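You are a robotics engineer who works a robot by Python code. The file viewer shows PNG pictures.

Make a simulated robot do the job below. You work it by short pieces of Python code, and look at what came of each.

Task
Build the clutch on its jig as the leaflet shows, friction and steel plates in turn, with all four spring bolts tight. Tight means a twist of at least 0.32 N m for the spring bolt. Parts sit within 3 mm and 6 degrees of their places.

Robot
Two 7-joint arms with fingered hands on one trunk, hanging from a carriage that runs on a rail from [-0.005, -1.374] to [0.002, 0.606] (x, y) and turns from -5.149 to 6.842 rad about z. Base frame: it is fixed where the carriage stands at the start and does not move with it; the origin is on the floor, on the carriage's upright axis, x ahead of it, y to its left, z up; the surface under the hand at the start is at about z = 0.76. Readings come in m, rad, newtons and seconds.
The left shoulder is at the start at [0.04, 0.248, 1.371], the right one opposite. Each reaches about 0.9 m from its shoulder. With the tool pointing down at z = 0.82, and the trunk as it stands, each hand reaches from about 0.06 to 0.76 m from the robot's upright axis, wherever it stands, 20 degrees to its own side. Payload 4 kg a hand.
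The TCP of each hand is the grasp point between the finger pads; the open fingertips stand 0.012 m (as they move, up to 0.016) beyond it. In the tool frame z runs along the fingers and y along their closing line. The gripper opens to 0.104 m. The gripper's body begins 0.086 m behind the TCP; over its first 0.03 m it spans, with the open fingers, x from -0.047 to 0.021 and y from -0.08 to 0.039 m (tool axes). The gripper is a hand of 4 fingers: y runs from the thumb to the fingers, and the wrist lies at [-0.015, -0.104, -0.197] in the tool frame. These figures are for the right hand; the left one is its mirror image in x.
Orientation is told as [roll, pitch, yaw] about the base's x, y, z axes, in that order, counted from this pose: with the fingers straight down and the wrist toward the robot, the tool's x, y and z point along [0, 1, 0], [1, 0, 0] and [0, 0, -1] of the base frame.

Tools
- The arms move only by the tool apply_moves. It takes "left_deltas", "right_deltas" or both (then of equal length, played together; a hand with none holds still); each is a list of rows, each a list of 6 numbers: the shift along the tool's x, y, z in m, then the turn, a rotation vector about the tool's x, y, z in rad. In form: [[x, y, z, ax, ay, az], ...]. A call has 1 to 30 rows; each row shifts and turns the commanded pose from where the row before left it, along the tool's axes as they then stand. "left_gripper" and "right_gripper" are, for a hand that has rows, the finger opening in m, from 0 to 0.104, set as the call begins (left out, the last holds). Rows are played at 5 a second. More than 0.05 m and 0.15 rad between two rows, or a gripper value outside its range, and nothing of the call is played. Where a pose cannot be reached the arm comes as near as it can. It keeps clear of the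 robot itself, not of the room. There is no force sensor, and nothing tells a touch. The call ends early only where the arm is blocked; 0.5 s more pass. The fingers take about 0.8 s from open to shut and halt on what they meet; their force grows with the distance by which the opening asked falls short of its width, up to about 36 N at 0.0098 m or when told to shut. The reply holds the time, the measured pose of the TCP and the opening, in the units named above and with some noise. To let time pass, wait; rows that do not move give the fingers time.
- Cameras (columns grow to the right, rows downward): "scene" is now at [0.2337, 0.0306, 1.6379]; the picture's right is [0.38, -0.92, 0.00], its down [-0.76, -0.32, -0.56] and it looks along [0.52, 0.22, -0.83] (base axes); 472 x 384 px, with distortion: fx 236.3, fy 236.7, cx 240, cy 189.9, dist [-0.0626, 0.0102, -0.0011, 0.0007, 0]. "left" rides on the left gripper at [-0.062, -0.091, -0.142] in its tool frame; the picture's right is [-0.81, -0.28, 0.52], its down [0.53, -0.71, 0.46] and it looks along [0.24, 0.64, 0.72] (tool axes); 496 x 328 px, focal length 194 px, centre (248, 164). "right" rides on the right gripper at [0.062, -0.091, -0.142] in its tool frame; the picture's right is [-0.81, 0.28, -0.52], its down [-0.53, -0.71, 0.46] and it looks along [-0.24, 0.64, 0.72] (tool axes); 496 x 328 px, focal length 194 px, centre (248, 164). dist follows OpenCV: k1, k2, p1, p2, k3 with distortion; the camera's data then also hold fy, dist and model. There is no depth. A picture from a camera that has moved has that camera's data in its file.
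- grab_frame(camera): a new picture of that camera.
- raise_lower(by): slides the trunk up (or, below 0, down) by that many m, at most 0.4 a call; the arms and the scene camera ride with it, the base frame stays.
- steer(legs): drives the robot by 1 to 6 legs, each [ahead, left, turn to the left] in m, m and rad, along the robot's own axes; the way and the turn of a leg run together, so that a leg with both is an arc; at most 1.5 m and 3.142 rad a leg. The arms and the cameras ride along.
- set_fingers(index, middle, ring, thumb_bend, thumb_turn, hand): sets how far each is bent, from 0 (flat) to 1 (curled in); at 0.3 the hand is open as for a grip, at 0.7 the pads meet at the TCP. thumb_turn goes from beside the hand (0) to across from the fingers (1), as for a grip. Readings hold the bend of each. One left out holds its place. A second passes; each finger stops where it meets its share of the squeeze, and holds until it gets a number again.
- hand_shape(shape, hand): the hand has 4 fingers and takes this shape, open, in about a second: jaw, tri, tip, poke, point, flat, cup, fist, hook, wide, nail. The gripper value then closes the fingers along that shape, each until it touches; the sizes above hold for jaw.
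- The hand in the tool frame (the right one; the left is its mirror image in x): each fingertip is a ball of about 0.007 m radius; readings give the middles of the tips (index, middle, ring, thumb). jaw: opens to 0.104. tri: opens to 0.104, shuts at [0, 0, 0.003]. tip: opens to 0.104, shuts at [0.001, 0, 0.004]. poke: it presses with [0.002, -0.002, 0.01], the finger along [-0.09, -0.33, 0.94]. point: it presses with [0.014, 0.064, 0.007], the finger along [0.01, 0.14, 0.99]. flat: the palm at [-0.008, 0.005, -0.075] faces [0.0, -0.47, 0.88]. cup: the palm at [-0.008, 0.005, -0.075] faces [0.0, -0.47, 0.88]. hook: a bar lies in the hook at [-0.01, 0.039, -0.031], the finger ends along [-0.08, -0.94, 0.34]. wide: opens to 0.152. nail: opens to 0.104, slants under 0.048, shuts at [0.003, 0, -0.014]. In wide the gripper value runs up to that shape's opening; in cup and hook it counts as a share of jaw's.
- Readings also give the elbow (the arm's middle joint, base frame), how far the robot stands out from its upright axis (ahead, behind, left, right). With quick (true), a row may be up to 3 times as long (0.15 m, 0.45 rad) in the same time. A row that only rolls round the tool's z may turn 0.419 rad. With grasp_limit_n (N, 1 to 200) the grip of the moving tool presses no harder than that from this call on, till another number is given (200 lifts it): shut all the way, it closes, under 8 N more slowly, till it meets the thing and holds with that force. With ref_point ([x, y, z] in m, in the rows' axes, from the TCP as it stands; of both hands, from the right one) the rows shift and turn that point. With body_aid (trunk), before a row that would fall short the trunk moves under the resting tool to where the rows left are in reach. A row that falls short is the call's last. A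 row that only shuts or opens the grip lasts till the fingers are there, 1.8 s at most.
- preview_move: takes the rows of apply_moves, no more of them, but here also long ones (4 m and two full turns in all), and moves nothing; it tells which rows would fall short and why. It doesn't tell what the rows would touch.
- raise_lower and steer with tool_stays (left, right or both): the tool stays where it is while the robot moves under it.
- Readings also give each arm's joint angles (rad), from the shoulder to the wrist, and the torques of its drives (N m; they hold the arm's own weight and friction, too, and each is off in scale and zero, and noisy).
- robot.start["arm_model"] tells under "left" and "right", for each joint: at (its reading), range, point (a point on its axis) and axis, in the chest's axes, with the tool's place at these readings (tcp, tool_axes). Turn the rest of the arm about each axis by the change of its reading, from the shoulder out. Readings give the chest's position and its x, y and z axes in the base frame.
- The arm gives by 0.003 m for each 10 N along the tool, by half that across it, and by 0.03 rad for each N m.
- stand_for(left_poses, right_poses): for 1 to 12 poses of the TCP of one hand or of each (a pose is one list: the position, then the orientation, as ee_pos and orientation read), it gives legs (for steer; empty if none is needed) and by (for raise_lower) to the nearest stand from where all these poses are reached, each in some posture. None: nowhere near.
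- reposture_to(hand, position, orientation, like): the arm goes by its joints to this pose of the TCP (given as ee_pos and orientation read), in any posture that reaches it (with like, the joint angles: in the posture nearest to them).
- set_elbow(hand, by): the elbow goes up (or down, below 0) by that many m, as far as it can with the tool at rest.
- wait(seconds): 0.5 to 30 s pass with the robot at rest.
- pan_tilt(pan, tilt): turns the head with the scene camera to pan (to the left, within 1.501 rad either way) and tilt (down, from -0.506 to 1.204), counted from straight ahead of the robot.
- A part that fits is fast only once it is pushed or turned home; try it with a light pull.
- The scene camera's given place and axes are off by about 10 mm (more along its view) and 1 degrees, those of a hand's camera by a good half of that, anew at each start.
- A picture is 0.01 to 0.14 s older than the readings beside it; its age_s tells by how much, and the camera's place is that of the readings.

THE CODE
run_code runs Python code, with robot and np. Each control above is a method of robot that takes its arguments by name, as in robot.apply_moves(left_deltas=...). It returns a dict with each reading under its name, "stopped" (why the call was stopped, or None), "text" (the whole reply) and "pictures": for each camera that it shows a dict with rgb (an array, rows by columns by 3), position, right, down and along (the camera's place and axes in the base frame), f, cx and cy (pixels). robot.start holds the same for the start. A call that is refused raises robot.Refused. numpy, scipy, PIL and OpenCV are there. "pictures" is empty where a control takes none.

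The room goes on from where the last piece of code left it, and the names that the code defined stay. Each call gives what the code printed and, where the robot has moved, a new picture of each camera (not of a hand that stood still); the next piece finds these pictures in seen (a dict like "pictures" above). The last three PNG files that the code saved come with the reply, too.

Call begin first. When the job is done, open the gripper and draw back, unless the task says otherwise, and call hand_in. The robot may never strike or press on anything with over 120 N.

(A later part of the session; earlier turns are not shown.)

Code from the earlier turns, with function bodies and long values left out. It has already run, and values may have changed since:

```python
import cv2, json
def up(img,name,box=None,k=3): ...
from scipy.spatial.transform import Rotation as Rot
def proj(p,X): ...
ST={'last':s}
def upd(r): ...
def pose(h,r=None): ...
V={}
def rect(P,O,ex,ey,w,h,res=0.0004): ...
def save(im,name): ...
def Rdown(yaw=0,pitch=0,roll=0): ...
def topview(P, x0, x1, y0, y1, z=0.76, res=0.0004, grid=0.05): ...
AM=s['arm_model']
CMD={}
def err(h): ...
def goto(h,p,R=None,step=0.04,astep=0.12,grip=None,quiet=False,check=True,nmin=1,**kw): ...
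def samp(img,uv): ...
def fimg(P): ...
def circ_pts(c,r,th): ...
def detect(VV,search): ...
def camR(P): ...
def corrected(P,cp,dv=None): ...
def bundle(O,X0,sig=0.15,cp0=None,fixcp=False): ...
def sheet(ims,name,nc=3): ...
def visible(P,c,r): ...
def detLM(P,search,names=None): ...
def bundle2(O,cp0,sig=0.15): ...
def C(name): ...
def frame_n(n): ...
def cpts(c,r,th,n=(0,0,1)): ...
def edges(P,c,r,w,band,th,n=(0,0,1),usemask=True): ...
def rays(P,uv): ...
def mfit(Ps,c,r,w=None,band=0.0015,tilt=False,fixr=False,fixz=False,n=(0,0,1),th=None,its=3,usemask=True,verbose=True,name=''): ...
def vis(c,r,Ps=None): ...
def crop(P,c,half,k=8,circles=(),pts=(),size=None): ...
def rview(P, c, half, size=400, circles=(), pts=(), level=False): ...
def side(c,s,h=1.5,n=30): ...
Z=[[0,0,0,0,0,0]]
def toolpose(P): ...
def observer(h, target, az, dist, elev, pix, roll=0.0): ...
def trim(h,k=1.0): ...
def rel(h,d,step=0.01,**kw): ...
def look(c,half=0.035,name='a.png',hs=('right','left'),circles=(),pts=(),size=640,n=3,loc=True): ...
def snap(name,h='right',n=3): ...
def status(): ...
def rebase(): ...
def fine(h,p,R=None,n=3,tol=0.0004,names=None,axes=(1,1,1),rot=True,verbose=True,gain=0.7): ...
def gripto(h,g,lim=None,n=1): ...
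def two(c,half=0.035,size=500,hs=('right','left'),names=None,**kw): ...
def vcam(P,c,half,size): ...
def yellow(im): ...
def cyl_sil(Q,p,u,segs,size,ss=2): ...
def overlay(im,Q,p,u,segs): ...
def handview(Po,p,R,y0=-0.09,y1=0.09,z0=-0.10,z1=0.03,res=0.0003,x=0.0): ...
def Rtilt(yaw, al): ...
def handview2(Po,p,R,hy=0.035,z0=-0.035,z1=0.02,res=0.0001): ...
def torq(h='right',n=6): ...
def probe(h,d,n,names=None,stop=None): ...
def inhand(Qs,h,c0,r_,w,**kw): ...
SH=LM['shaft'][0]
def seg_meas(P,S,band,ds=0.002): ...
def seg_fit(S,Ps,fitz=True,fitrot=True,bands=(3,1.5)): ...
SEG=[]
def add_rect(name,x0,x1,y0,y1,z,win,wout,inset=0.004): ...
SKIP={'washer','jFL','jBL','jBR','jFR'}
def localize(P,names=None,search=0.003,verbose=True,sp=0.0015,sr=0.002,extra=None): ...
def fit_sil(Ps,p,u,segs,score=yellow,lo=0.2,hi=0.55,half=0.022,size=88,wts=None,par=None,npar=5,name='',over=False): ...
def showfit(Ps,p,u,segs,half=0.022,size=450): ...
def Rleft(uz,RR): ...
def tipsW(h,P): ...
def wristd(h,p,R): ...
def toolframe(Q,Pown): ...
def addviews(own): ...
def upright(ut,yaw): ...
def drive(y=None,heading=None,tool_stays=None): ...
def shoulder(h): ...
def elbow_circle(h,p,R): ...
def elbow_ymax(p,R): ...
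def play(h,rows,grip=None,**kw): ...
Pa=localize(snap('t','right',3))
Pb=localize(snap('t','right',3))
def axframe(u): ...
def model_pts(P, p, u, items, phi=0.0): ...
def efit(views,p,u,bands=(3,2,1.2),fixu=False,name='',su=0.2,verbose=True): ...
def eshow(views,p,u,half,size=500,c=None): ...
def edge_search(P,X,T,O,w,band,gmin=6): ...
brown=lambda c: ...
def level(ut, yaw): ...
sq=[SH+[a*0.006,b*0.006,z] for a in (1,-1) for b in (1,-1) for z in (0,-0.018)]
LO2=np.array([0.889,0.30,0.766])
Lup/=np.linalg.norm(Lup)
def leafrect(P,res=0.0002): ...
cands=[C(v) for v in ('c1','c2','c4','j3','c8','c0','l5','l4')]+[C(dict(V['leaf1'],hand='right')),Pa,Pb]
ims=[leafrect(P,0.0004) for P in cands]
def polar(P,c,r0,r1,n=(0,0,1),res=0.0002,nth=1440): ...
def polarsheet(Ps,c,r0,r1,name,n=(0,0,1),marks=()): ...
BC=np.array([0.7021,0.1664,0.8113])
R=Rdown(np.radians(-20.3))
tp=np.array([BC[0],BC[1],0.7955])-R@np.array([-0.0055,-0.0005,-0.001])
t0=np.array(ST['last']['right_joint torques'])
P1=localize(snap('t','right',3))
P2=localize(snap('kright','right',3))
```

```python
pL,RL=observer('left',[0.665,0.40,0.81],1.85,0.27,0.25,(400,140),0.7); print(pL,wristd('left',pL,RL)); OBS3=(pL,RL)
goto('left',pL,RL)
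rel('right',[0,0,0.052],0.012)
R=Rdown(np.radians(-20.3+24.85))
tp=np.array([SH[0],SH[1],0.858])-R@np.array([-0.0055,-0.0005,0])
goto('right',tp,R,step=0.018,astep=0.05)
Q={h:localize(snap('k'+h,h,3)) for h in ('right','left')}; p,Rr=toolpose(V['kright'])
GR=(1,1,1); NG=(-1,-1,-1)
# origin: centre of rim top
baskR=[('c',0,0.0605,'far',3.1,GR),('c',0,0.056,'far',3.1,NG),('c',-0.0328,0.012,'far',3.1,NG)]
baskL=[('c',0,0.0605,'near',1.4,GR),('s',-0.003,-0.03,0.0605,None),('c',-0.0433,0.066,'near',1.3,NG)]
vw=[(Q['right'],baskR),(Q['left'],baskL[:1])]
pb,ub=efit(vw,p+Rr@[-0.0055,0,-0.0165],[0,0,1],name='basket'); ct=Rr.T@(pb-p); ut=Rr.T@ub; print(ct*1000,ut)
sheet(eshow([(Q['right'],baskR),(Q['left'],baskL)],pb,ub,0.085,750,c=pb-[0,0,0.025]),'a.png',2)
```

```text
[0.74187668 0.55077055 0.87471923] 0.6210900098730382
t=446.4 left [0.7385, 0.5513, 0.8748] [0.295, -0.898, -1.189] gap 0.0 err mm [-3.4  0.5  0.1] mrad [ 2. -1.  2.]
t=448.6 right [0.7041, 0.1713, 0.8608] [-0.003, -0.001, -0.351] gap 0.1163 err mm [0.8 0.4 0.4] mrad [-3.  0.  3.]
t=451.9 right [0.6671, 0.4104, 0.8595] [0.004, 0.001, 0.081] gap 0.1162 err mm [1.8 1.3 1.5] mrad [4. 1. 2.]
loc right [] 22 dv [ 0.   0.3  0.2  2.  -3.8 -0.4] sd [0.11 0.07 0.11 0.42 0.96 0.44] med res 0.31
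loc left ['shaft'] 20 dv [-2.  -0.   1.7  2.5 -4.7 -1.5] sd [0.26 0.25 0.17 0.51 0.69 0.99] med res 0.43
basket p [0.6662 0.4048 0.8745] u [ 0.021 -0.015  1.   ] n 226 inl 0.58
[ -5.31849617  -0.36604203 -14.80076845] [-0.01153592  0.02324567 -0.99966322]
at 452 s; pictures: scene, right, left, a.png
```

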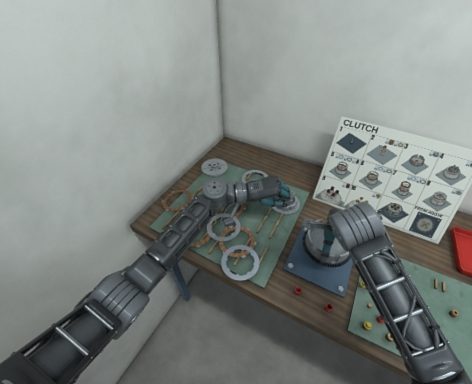

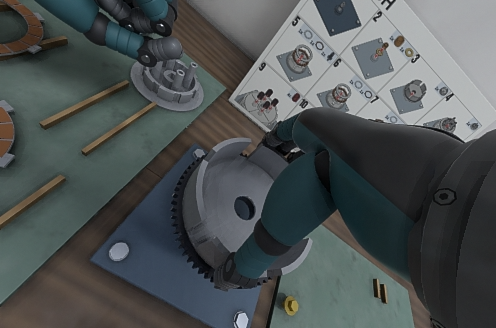

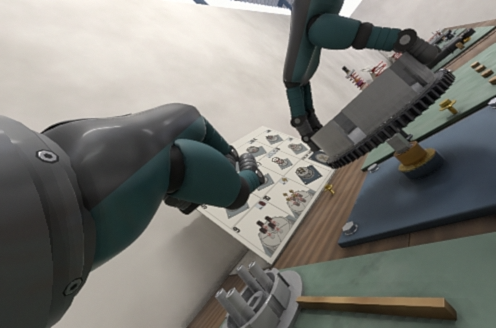

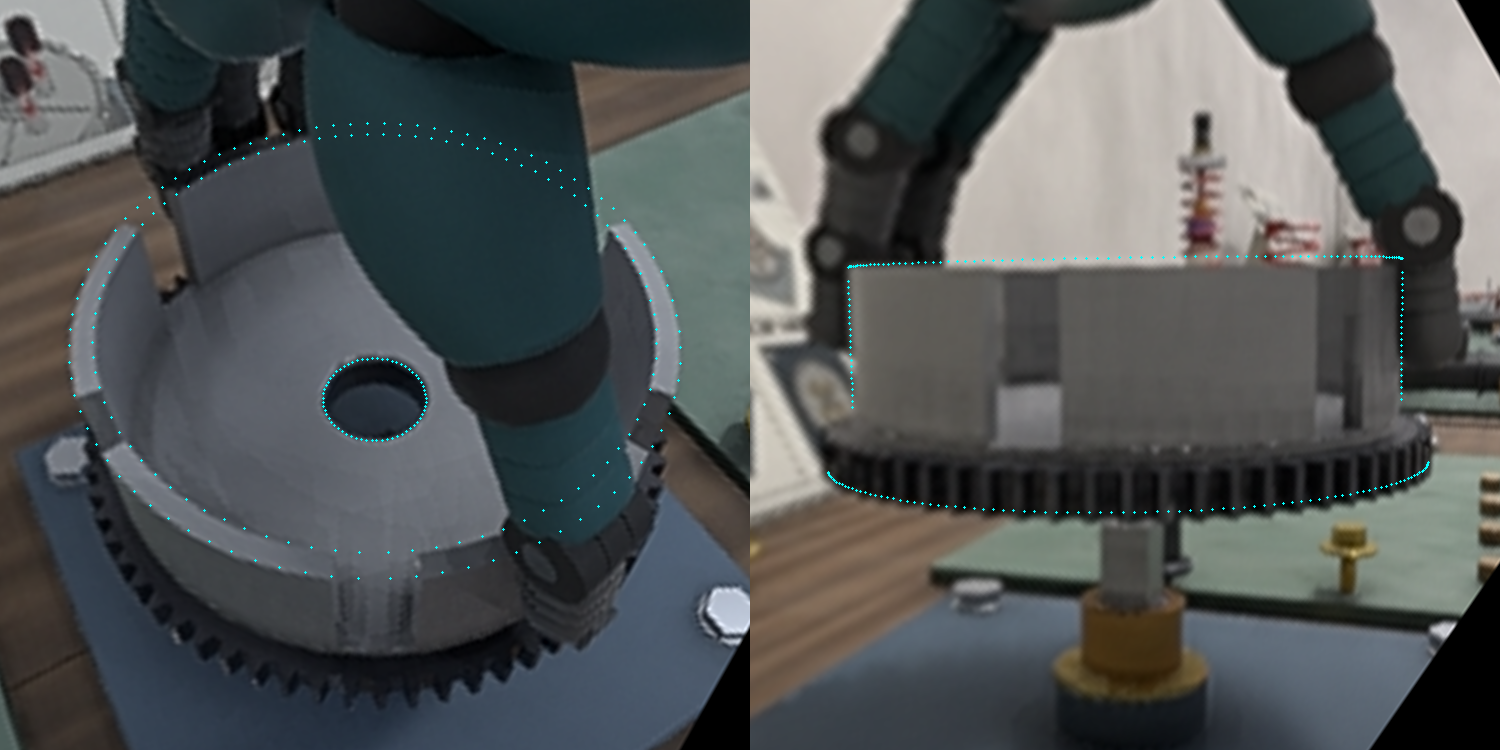

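```python
yawB=np.radians(-20.3+24.85)
R=level(ut,yawB); AX=np.array([SH[0],SH[1],0.0])
def bask_tp(zb): return AX+[0,0,zb+0.0433]-R@ct
goto('right',bask_tp(0.822),R,step=0.005,astep=0.02); fine('right',bask_tp(0.821),R,n=3)
rel('right',[0,0,-0.022],0.003); fine('right',bask_tp(0.7985),R,n=4,tol=0.0003)
Q={h:localize(snap('k'+h,h,3)) for h in ('right','left')}; p,Rr=toolpose(V['kright'])
vw=[(Q['right'],baskR),(Q['left'],baskL[:1])]
pb,ub=efit(vw,p+Rr@ct,Rr@ut,name='basket'); print('bottom',(pb-0.0433*ub-AX)*1000)
ims=eshow([(Q['right'],baskR),(Q['left'],baskL)],pb,ub,0.03,600,c=AX+[0,0,0.808])[:1]+eshow([(Q['left'],baskL)],pb,ub,0.08,600,c=AX+[0,0,0.808])
for q in proj(vcam(Q['right'],AX+[0,0,0.808],0.03,600),np.array(sq[::2])): cv2.circle(ims[0],(int(round(q[0])),int(round(q[1]))),2,(255,0,255),-1)
sheet(ims,'a.png',2)
```

```text
t=452.5 right [0.6662, 0.4089, 0.8511] [-0.009, -0.019, 0.083] gap 0.1162 err mm [0.7 0.1 0.6] mrad [2. 4. 4.]
fine right [-0.9  0.3 -2.8] [-5. -1. -3.] lm7 -> [-0.4  0.1  0.7] [-4.  1. -3.] lm8 -> [-0.6  0.2  0.5] [-5. -1. -3.] lm8 -> [-0.2 -0.4  0.2] [-4.  0. -3.] lm8
t=455.9 right [0.6667, 0.4091, 0.828] [-0.009, -0.019, 0.083] gap 0.1157 err mm [ 2.5 -0.1  0.7] mrad [2. 4. 4.]
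fine right [ 0.4 -0.2 -1.5] [-4. -2. -3.] lm7 -> [-0.1  0.4 -0.6] [-5. -1. -3.] lm7 -> [-0.1  0.6 -0.4] [-4. -1. -3.] lm7 -> [-0.1  0.1  0.4] [-5. -0. -3.] lm7 -> [-0.1 -0.3  0.6] [-4. -1. -3.] lm7
loc right ['shaft'] 20 dv [-0.8  0.5 -1.4  2.2 -1.1  1.5] sd [0.07 0.07 0.09 0.86 0.91 0.52] med res 0.49
loc left [] 12 dv [-2.1 -0.5  1.9  2.  -4.  -3.7] sd [0.43 0.34 0.22 0.65 1.04 1.51] med res 0.69
basket p [0.6655 0.4036 0.8403] u [-0.015  0.009  1.   ] n 218 inl 0.79
bottom [  0.9236844   -0.38383423 796.99723615]
at 458 s; pictures: scene, right, a.png
```

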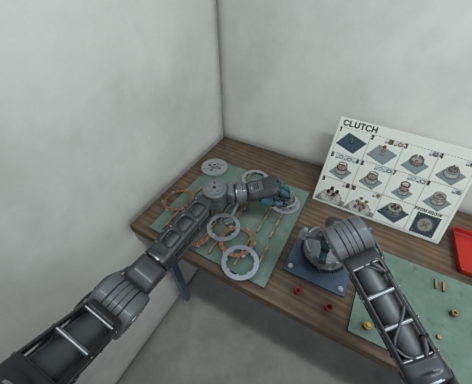

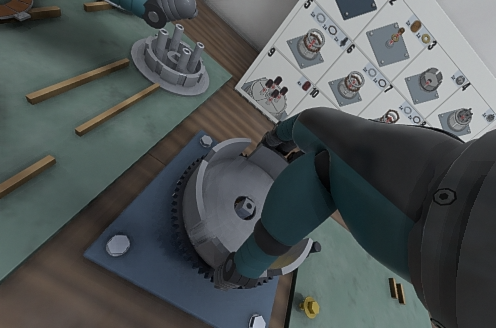

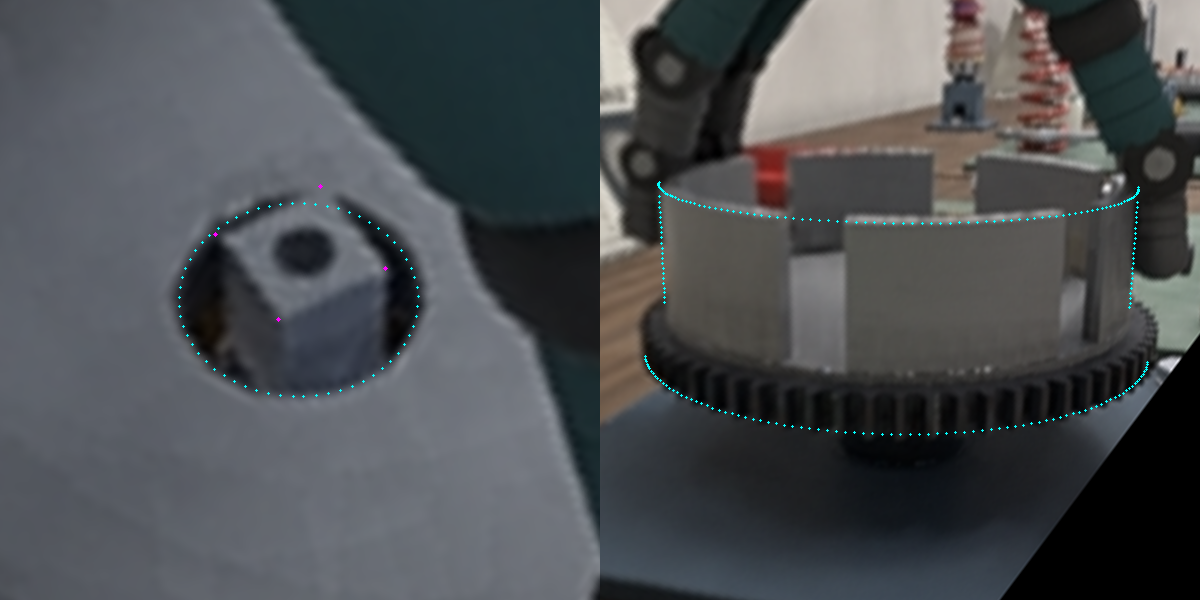

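```python
def jac(h,r):
    m=AM[h]; q=np.array(r[h+'_joint angles'])-np.array(m['at']); T=np.eye(4); ax=[];pts=[]
    for i in range(7):
        a=np.array(m['axis'][i]);a=a/np.linalg.norm(a);pt=np.array(m['point'][i])
        ax.append(T[:3,:3]@a); pts.append(T[:3,:3]@pt+T[:3,3])
        Ti=np.eye(4);Ti[:3,:3]=Rot.from_rotvec(a*q[i]).as_matrix();Ti[:3,3]=pt-Ti[:3,:3]@pt; T=T@Ti
    p=T[:3,:3]@np.array(m['tcp'])+T[:3,3]; Rc=np.array(r['chest axes']).T
    return np.stack([np.concatenate([Rc@np.cross(a,p-o),Rc@a]) for a,o in zip(ax,pts)],1)
SIGT=np.array([0.45,0.45,0.3,0.3,0.08,0.08,0.05])
def force(h,t0,t=None,r=None):
    r=r or ST['last']; J=jac(h,r); t=np.array(r[h+'_joint torques']) if t is None else t
    return -np.linalg.lstsq(J[:3].T/SIGT[:,None],(t-t0)/SIGT,rcond=None)[0]   # force on the hand
def down(h,d,n,fmax=6,t0=None,verbose=True,cam=True):
    d=np.array(d,float); out=[]
    for i in range(n):
        r=rel(h,d,quiet=True); t=np.array(r[h+'_joint torques'])
        if t0 is None: t0=t
        F=force(h,t0); z=pose(h)[0]
        if cam: P=snap('t'+h,h,1); localize(P,verbose=False); z=toolpose(P)[0]
        if verbose: print('  cmd z',CMD[h][0][2].round(4),'at',z.round(4),'F',F.round(1))
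        if -F@d/np.linalg.norm(d)>fmax: print('  contact'); return False,t0
    return True,t0
pb,ub=efit([(Q['right'],baskR)],pb,ub,name='right only'); print('bottom',(pb-0.0433*ub-AX)*1000)
ok,t0=down('right',[0,0,-0.001],7)
```

```text
right only p [0.6654 0.4035 0.8403] u [-0.019  0.006  1.   ] n 165 inl 0.72
bottom [  0.99579026  -0.34853517 797.00105838]
  cmd z 0.8249 at [0.665  0.4097 0.826 ] F [-0. -0. -0.]
  cmd z 0.8239 at [0.6649 0.4097 0.8248] F [-0.6 -0.7  0.5]
  cmd z 0.8229 at [0.6649 0.4098 0.8244] F [-1.  -0.8  1.2]
  cmd z 0.8219 at [0.6652 0.4095 0.8231] F [-0.7 -0.8  0.7]
  cmd z 0.8209 at [0.6653 0.4095 0.8212] F [-0.6 -1.1  0.4]
  cmd z 0.8199 at [0.6653 0.4095 0.8211] F [-1.4 -1.4  1.2]
  cmd z 0.8189 at [0.6652 0.4095 0.8206] F [-1.4 -1.4  1.3]
at 461 s; pictures: scene, right
```

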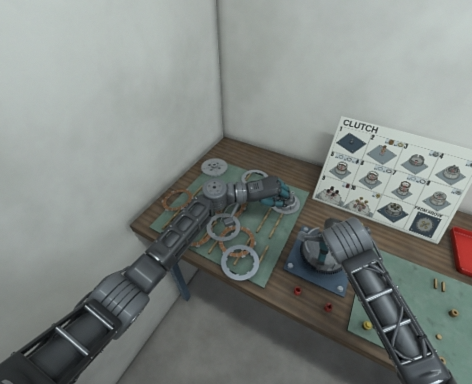

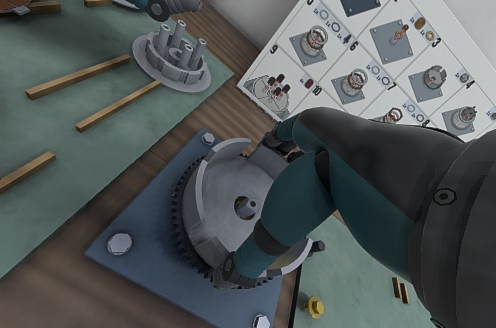

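```python
ok,t0=down('right',[0,0,-0.0015],12,fmax=8,t0=t0)
Q={h:localize(snap('k'+h,h,3),verbose=False) for h in ('right','left')}; p,Rr=toolpose(V['kright'])
pb,ub=efit([(Q['right'],baskR)],p+Rr@ct,Rr@ut,name='basket'); print('bottom',(pb-0.0433*ub-AX)*1000)
ims=eshow([(Q['right'],baskR)],pb,ub,0.03,600,c=AX+[0,0,0.798])+eshow([(Q['left'],baskL)],pb,ub,0.08,600,c=AX+[0,0,0.8]); sheet(ims,'a.png',2)
```

```text
cmd z 0.8174 at [0.6652 0.4094 0.8186] F [-1.3 -1.5  1.2]
  cmd z 0.8159 at [0.6654 0.4091 0.8168] F [-0.7 -0.7  0.7]
  cmd z 0.8144 at [0.6654 0.4092 0.815 ] F [-0.7 -0.8  0.5]
  cmd z 0.8129 at [0.6653 0.4097 0.8132] F [-0.4 -0.7  0.2]
  cmd z 0.8114 at [0.6664 0.4096 0.8131] F [0.6 0.5 3.1]
  cmd z 0.8099 at [0.6653 0.4094 0.8141] F [-4.1 -1.   7.8]
  cmd z 0.8084 at [0.6648 0.4093 0.8142] F [-7.1 -1.5 10.5]
  contact
basket p [0.6657 0.4034 0.8255] u [-0.005 -0.001  1.   ] n 148 inl 0.74
bottom [  0.70075269  -0.14345828 782.21359597]
at 465 s; pictures: scene, right, a.png
```

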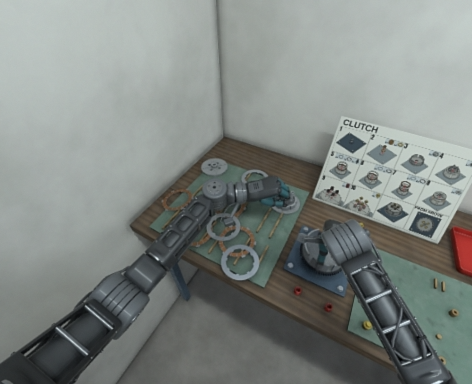

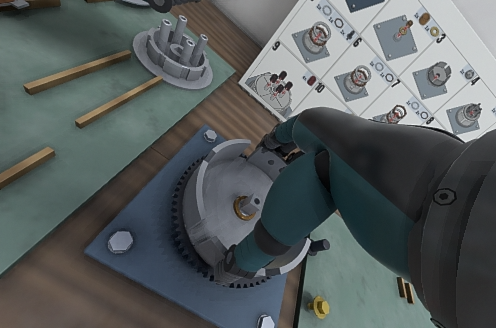

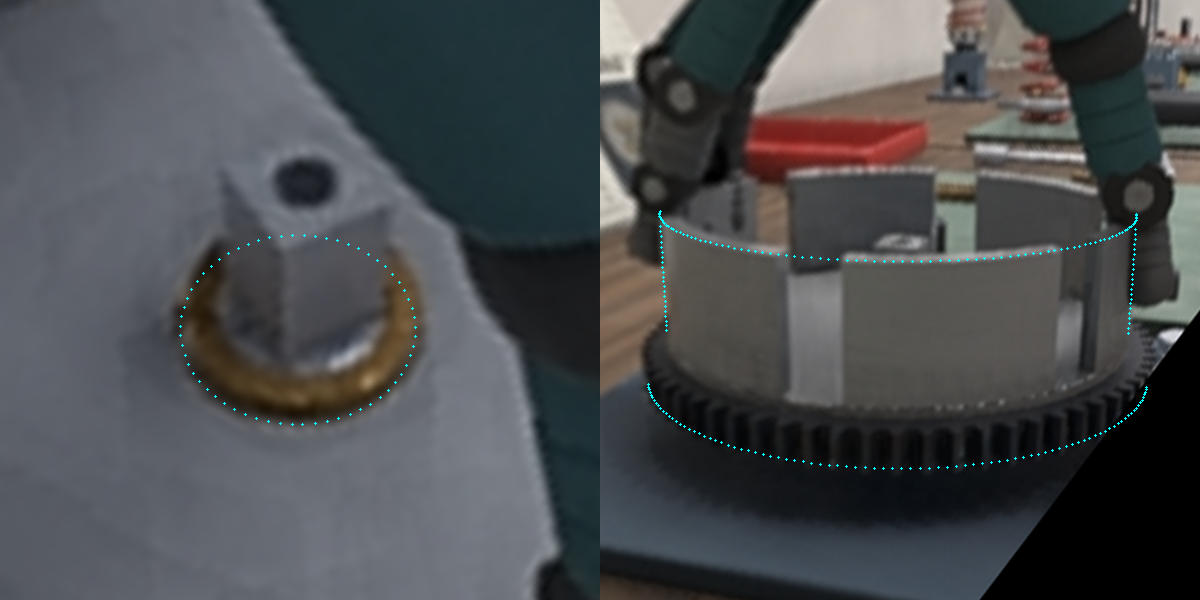

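```python
rel('right',[0,0,0.0025],0.0015)
gripto('right',0.142,200,n=4); rel('right',[0,0,0.075],0.012)
goto('right',[0.66,0.31,0.90],Rdown(0.0))
Q={h:localize(snap('k'+h,h,3)) for h in ('right','left')}
baskT=[('c',0,0.0605,'far',3.1,GR),('c',0,0.056,'far',3.1,NG)]
pb,ub=efit([(Q['right'],baskT),(Q['left'],baskT)],pb,[0,0,1],name='basket rim'); BK=pb.copy()
polarsheet(list(Q.values()),pb,0.048,0.068,'a.png',marks=[29.75+60*k+s_ for k in range(6) for s_ in (-6.65,6.65)])
sheet(eshow([(Q['right'],baskT),(Q['left'],baskT)],pb,ub,0.08,700,c=AX+[0,0,0.81]),'b.png',2)
```

```text
t=465.5 right [0.6656, 0.4083, 0.8138] [-0.009, -0.02, 0.08] gap 0.101 err mm [ 1.3 -1.5  2.9] mrad [2. 3. 1.]
t=468.2 grip right 0.142 -> gap 0.1423 tips [[0.0061, 0.0774, -0.01], [-0.011, 0.0774, -0.0095], [-0.0268, 0.0779, -0.0121], [-0.0001, -0.0793, -0.0099]]
t=470.0 right [0.6669, 0.4099, 0.8872] [-0.01, -0.029, 0.082] gap 0.1423 err mm [2.6 0.1 1.3] mrad [ 2. -6.  2.]
t=471.1 right [0.6627, 0.3099, 0.9013] [0.003, -0.006, 0.001] gap 0.1423 err mm [ 2.7 -0.1  1.3] mrad [ 3. -6.  1.]
loc right ['shaft'] 29 dv [ 0.7  0.1  0.6 -1.7 -1.3  0.9] sd [0.14 0.08 0.08 0.47 0.93 0.35] med res 0.24
loc left [] 12 dv [-2.4 -1.2  0.6  3.7 -3.7 -4.2] sd [0.43 0.33 0.22 0.63 1.02 1.53] med res 0.53
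basket rim p [0.6657 0.4036 0.8255] u [-0.004 -0.006  1.   ] n 312 inl 0.79
at 471 s; pictures: scene, right, a.png, b.png
```

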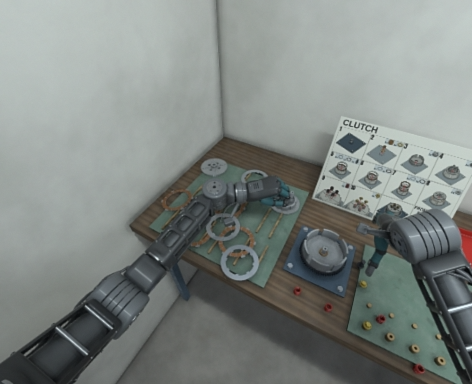

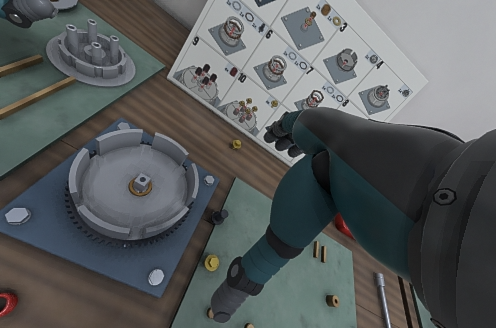

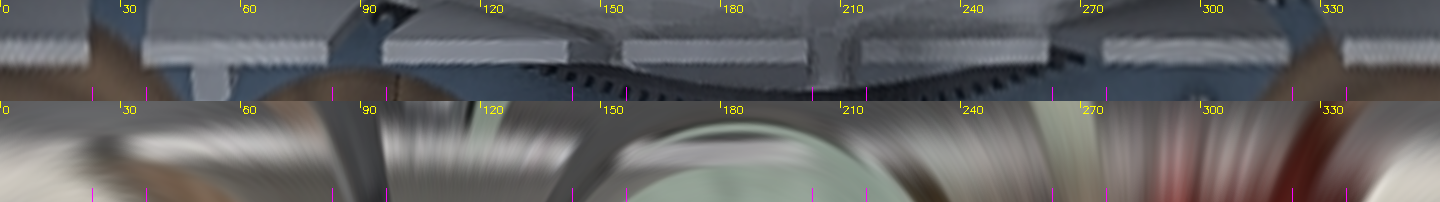

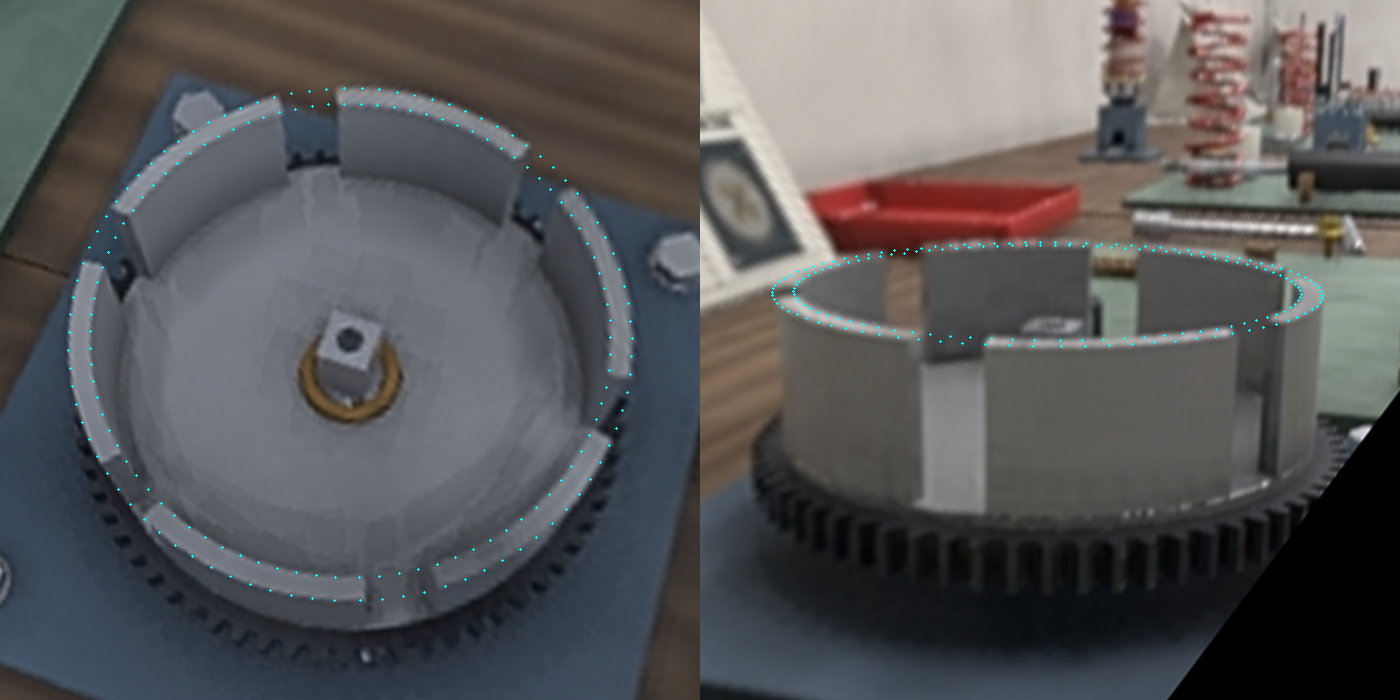

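```python
upd(robot.hand_shape(shape='jaw',hand='right'))
rel('left',[-0.06,0.06,0.09],0.03); goto('left',[0.62,0.76,1.0],Rdown(0.2)); status()
RVW=[]
for p,R in (([0.72,0.44,0.90],Rdown(0.3)),([0.70,0.47,0.90],Rdown(0.75)),([0.60,0.48,0.90],Rdown(0.6)),([0.56,0.48,0.90],Rdown(0.1))):
    try:
        goto('right',p,R); P=snap('t','right',4); RVW.append(localize(P))
    except RuntimeError as e: print(e)
sheet([cv2.resize(P['rgb'][:260,:280],None,fx=2.6,fy=2.6,interpolation=cv2.INTER_CUBIC) for P in RVW],'a.png',2)
```

```text
t=474.1 left [0.6836, 0.6107, 0.9635] [0.295, -0.898, -1.189] gap 0.0 err mm [ 1.7 -0.1 -1.2] mrad [ 2. -1.  2.]
lowered left elbow [0.2095, 0.8142, 0.8841]
t=483.0 left [0.6197, 0.7595, 1.001] [-0.001, -0.003, 0.203] gap 0.0 err mm [-0.3 -0.5  1. ] mrad [-0. -3.  3.]
robot [0.0001, 0.4148, 0.002] chest [0.0014, 0.415, 1.1168] out [0.737, 0.094, 0.502, 0.421] elbows [0.2647, 0.84, 0.9589] [0.3157, 0.0728, 0.9645] stopped None
t=484.6 right [0.7223, 0.4387, 0.9] [0.0, 0.0, 0.305] gap 0.1013 err mm [ 2.3 -1.3  0. ] mrad [-0. -0.  5.]
loc right ['shaft'] 20 dv [-1.   0.3 -0.9  1.3 -1.6 -3. ] sd [0.17 0.13 0.13 0.93 1.3  0.46] med res 0.39
t=485.9 right [0.7006, 0.4706, 0.9001] [0.0, -0.002, 0.753] gap 0.1013 err mm [0.6 0.6 0.1] mrad [ 1. -1.  3.]
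loc right ['shaft'] 17 dv [-0.2 -0.7  0.8  1.  -0.8  2.3] sd [0.22 0.19 0.17 1.41 1.62 0.61] med res 0.41
t=487.0 right [0.6004, 0.4799, 0.8996] [-0.002, -0.006, 0.6] gap 0.1013 err mm [ 0.4 -0.1 -0.4] mrad [ 2. -6. -0.]
loc right [] 18 dv [-1.3  0.4 -0.2  3.8 -3.3  0.4] sd [0.16 0.19 0.34 1.2  1.37 0.81] med res 0.4
t=488.5 right [0.5619, 0.478, 0.9005] [0.002, 0.0, 0.102] gap 0.1013 err mm [ 1.9 -2.   0.5] mrad [2. 0. 2.]
loc right ['peg2'] 22 dv [ 0.   0.4 -0.2  1.5 -0.6 -0.4] sd [0.18 0.11 0.23 0.56 1.11 0.61] med res 0.36
at 488 s; pictures: scene, right, left, a.png
```

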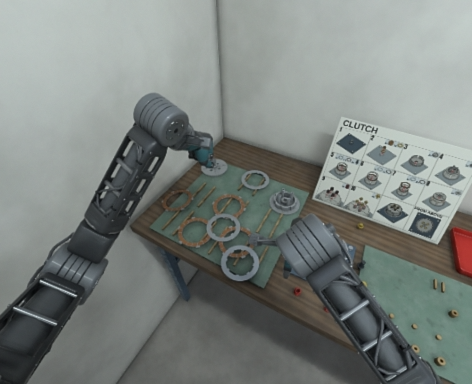

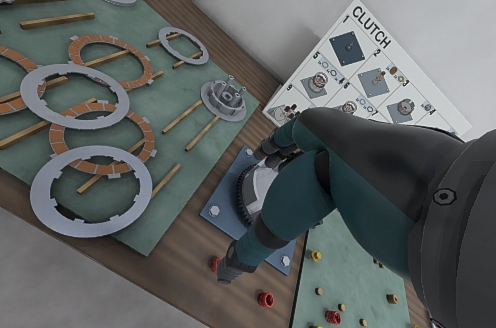

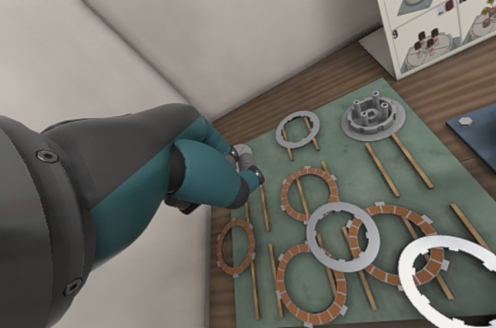

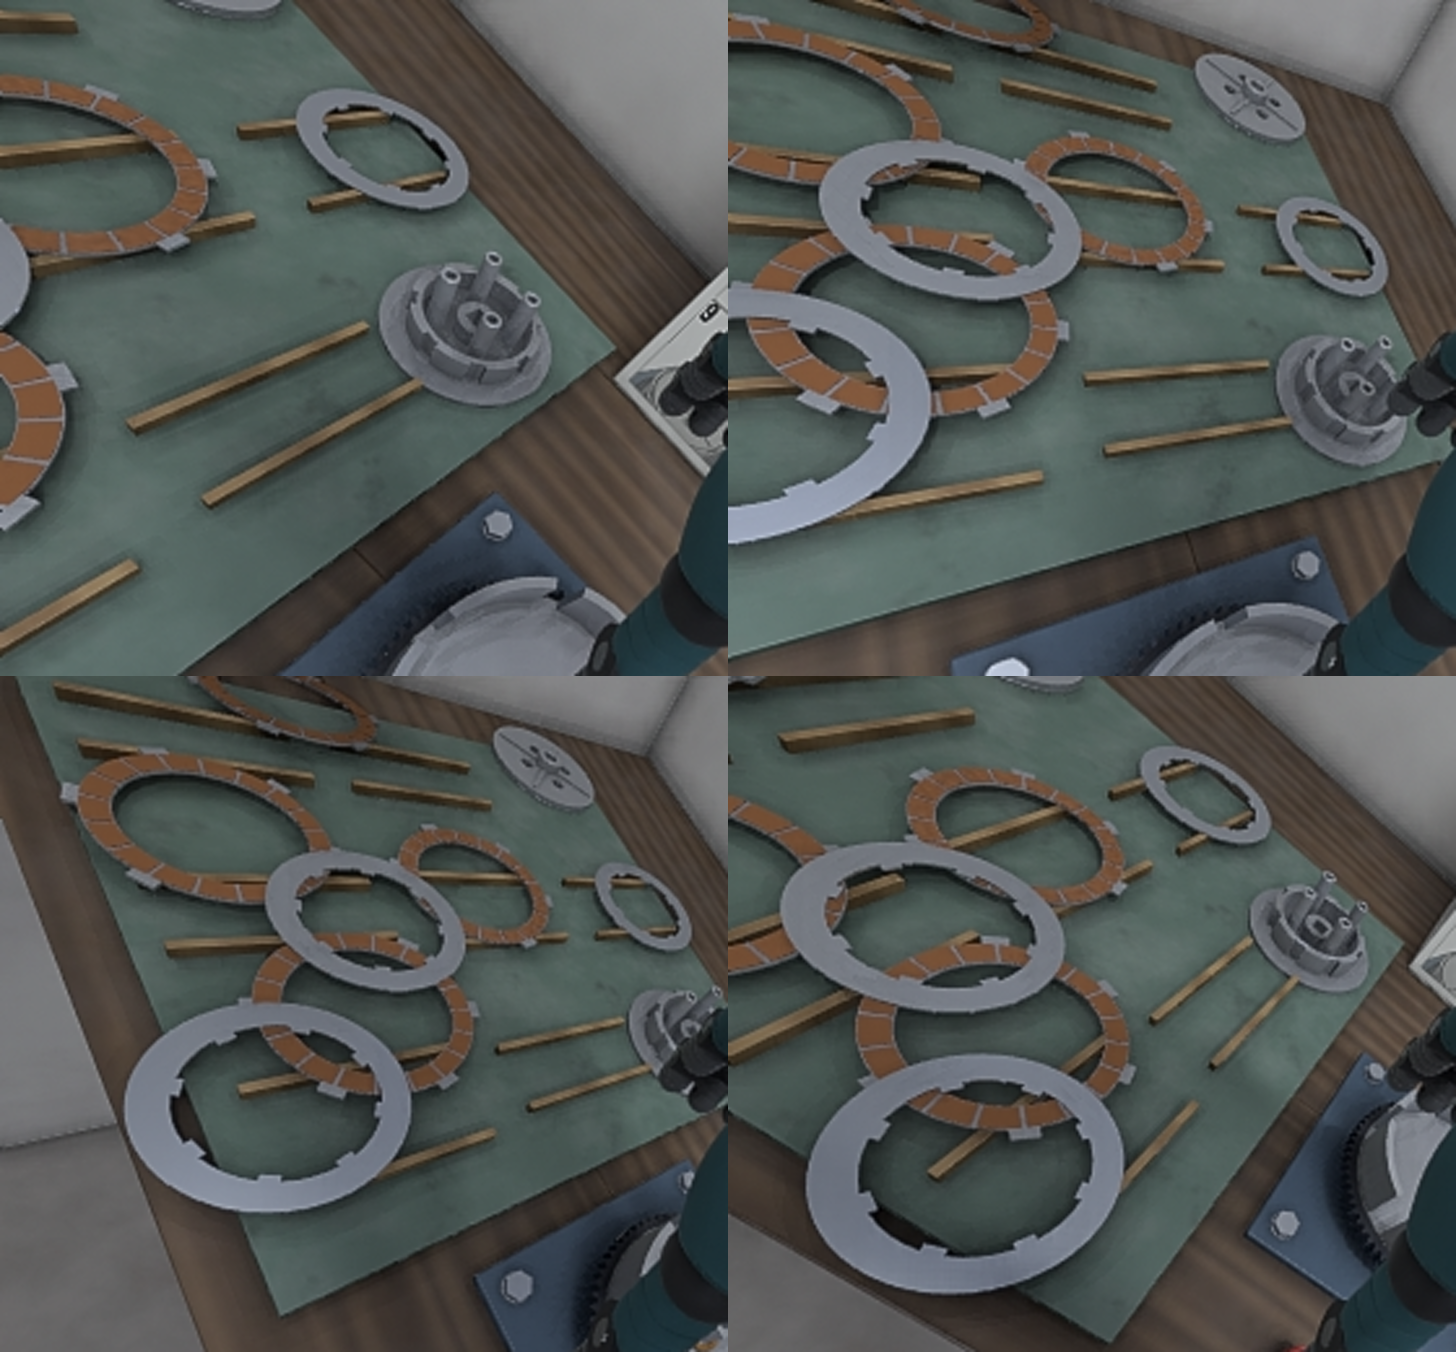

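```python
Pl=localize(snap('t','left',4))
LV=RVW+[C('m0'),C('m1'),C('l11'),C('l2'),Pl]
ALLW=LV+[C(v) for v in ('j1','c0','c6','c7','l3')]
add_rect('lmat',0.503,0.899,0.517,0.924,0.767,(-1,1,0),(0.3,0.7,0.3))
OR=(1,-0.6,-0.4); ST_=(-0.3,0.3,1.0)
PL={}
for n,(x,y) in dict(FA=(0.706,0.743),FB=(0.560,0.783),FC=(0.590,0.650),FD=(0.638,0.917)).items():
    PL[n]=mfit(LV,[x,y,0.777],0.0545,OR,band=0.003,tilt=True,name=n+' outer',its=4)
    mfit(LV,PL[n][:3],0.042,-np.array(OR),band=0.002,tilt=True,n=(*PL[n][4:],1),name=n+' inner')
for n,(x,y,z) in dict(SA=(0.533,0.606,0.779),SB=(0.617,0.712,0.779),SC=(0.871,0.722,0.777)).items():
    PL[n]=mfit(LV,[x,y,z],0.0545,ST_,band=0.003,tilt=True,name=n+' outer',its=4)
    mfit(LV,PL[n][:3],0.0415,-np.array(ST_),band=0.002,tilt=True,n=(*PL[n][4:],1),name=n+' inner')
HB=mfit(LV,[0.808,0.579,0.772],0.054,(1,-0.3,1),band=0.004,tilt=True,name='hub flange',its=4)
PP=mfit(LV,[0.857,0.903,0.776],0.054,(0,0,1),band=0.004,tilt=True,name='pressure',its=4)
```

```text
loc left [] 8 dv [-0.4 -0.5  0.7 -0.4 -0.6 -1.9] sd [0.83 0.75 1.15 1.79 1.8  1.57] med res 0.32
lmat (-1, 0) in (4, 98, 0.17) [0.5032 0.521  0.7815] [0.5042 0.92   0.7815]
lmat (-1, 0) out (1, 31, 0.11) [0.5011 0.521  0.767 ] [0.5036 0.92   0.767 ]
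lmat (1, 0) in None [0.899 0.521 0.767] [0.899 0.92  0.767]
lmat (1, 0) out None [0.899 0.521 0.767] [0.899 0.92  0.767]
lmat (0, -1) in (4, 313, 0.21) [0.507  0.5158 0.7683] [0.895  0.514  0.7683]
lmat (0, -1) out (9, 726, 0.1) [0.507  0.5158 0.7678] [0.895  0.5144 0.7678]
lmat (0, 1) in (4, 61, 0.23) [0.507  0.9213 0.7735] [0.895  0.9271 0.7735]
lmat (0, 1) out None [0.507 0.924 0.767] [0.895 0.924 0.767]
FA outer c [0.7023 0.7429 0.7797] r 0.0543 tilt [-0.004 -0.005] views 9 pts 303 inl 0.71 rms 0.22
FA inner c [0.7022 0.7428 0.7798] r 0.0428 tilt [-0.015 -0.005] views 9 pts 315 inl 0.72 rms 0.21
FB outer c [0.5585 0.7829 0.7792] r 0.0545 tilt [-0.006  0.001] views 7 pts 172 inl 0.77 rms 0.21
FB inner c [0.5587 0.7826 0.7793] r 0.0432 tilt [ 0.002 -0.002] views 7 pts 188 inl 0.74 rms 0.18
FC outer c [0.5899 0.6488 0.7803] r 0.0544 tilt [ 0.006 -0.001] views 9 pts 309 inl 0.77 rms 0.22
FC inner c [0.5897 0.6485 0.7808] r 0.043 tilt [ 0.007 -0.003] views 8 pts 297 inl 0.76 rms 0.2
FD outer c [0.6399 0.9172 0.7758] r 0.0537 tilt [-0.026  0.003] views 6 pts 56 inl 0.77 rms 0.2
FD inner c [0.6392 0.9143 0.779 ] r 0.0414 tilt [-0.028 -0.023] views 5 pts 26 inl 0.85 rms 0.18
SA outer c [0.533  0.6062 0.7802] r 0.0543 tilt [-0.032 -0.033] views 7 pts 284 inl 0.9 rms 0.2
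SA inner c [0.5329 0.6065 0.7797] r 0.0405 tilt [-0.038 -0.03 ] views 8 pts 248 inl 0.83 rms 0.19
SB outer c [0.6148 0.7115 0.782 ] r 0.0543 tilt [-0.003 -0.008] views 8 pts 364 inl 0.79 rms 0.19
SB inner c [0.6148 0.7115 0.7819] r 0.0406 tilt [0.008 0.002] views 8 pts 292 inl 0.73 rms 0.22
SC outer c [0.8711 0.7223 0.778 ] r 0.0545 tilt [-0.013 -0.001] views 7 pts 369 inl 0.75 rms 0.22
SC inner c [0.8703 0.7221 0.7786] r 0.0403 tilt [0.001 0.003] views 7 pts 206 inl 0.71 rms 0.22
hub flange c [0.8147 0.5796 0.7688] r 0.0556 tilt [0.024 0.078] views 9 pts 136 inl 0.75 rms 0.21
pressure c [0.8581 0.904  0.7781] r 0.0542 tilt [-0.003 -0.007] views 5 pts 176 inl 0.77 rms 0.2
at 488 s; pictures: none, as the robot has not moved
```

```python
SEG[:]=[S for S in SEG if S['name']!='lmat']
hc=np.array([0.810,0.5795,0.79])
HV=[RVW[0],RVW[1],RVW[3],C('m0'),C('m1'),C('j1')]
sheet([rview(P,hc,0.065,520) for P in HV],'a.png',3)
L=np.array([topview(P,0.47,0.94,0.5,0.98,0.776,0.0004,0).astype(float) for P in LV]); L[L==0]=np.nan
im=np.nan_to_num(np.nanmedian(L,0)).astype(np.uint8)
for x in np.arange(0.5,0.94,0.05): cv2.putText(im,f'{x:.2f}',(2,int((0.94-x)/0.0004)+4),0,0.45,(255,255,0),1)
for y in np.arange(0.55,0.98,0.05): u=int((0.98-y)/0.0004); cv2.line(im,(u,0),(u,10),(255,255,0)); cv2.putText(im,f'{y:.2f}',(u-15,24),0,0.45,(255,255,0),1)
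save(im,'b.png')
```

```text
code92:7: RuntimeWarning: All-NaN slice encountered
  im=np.nan_to_num(np.nanmedian(L,0)).astype(np.uint8)
at 488 s; pictures: a.png, b.png
```

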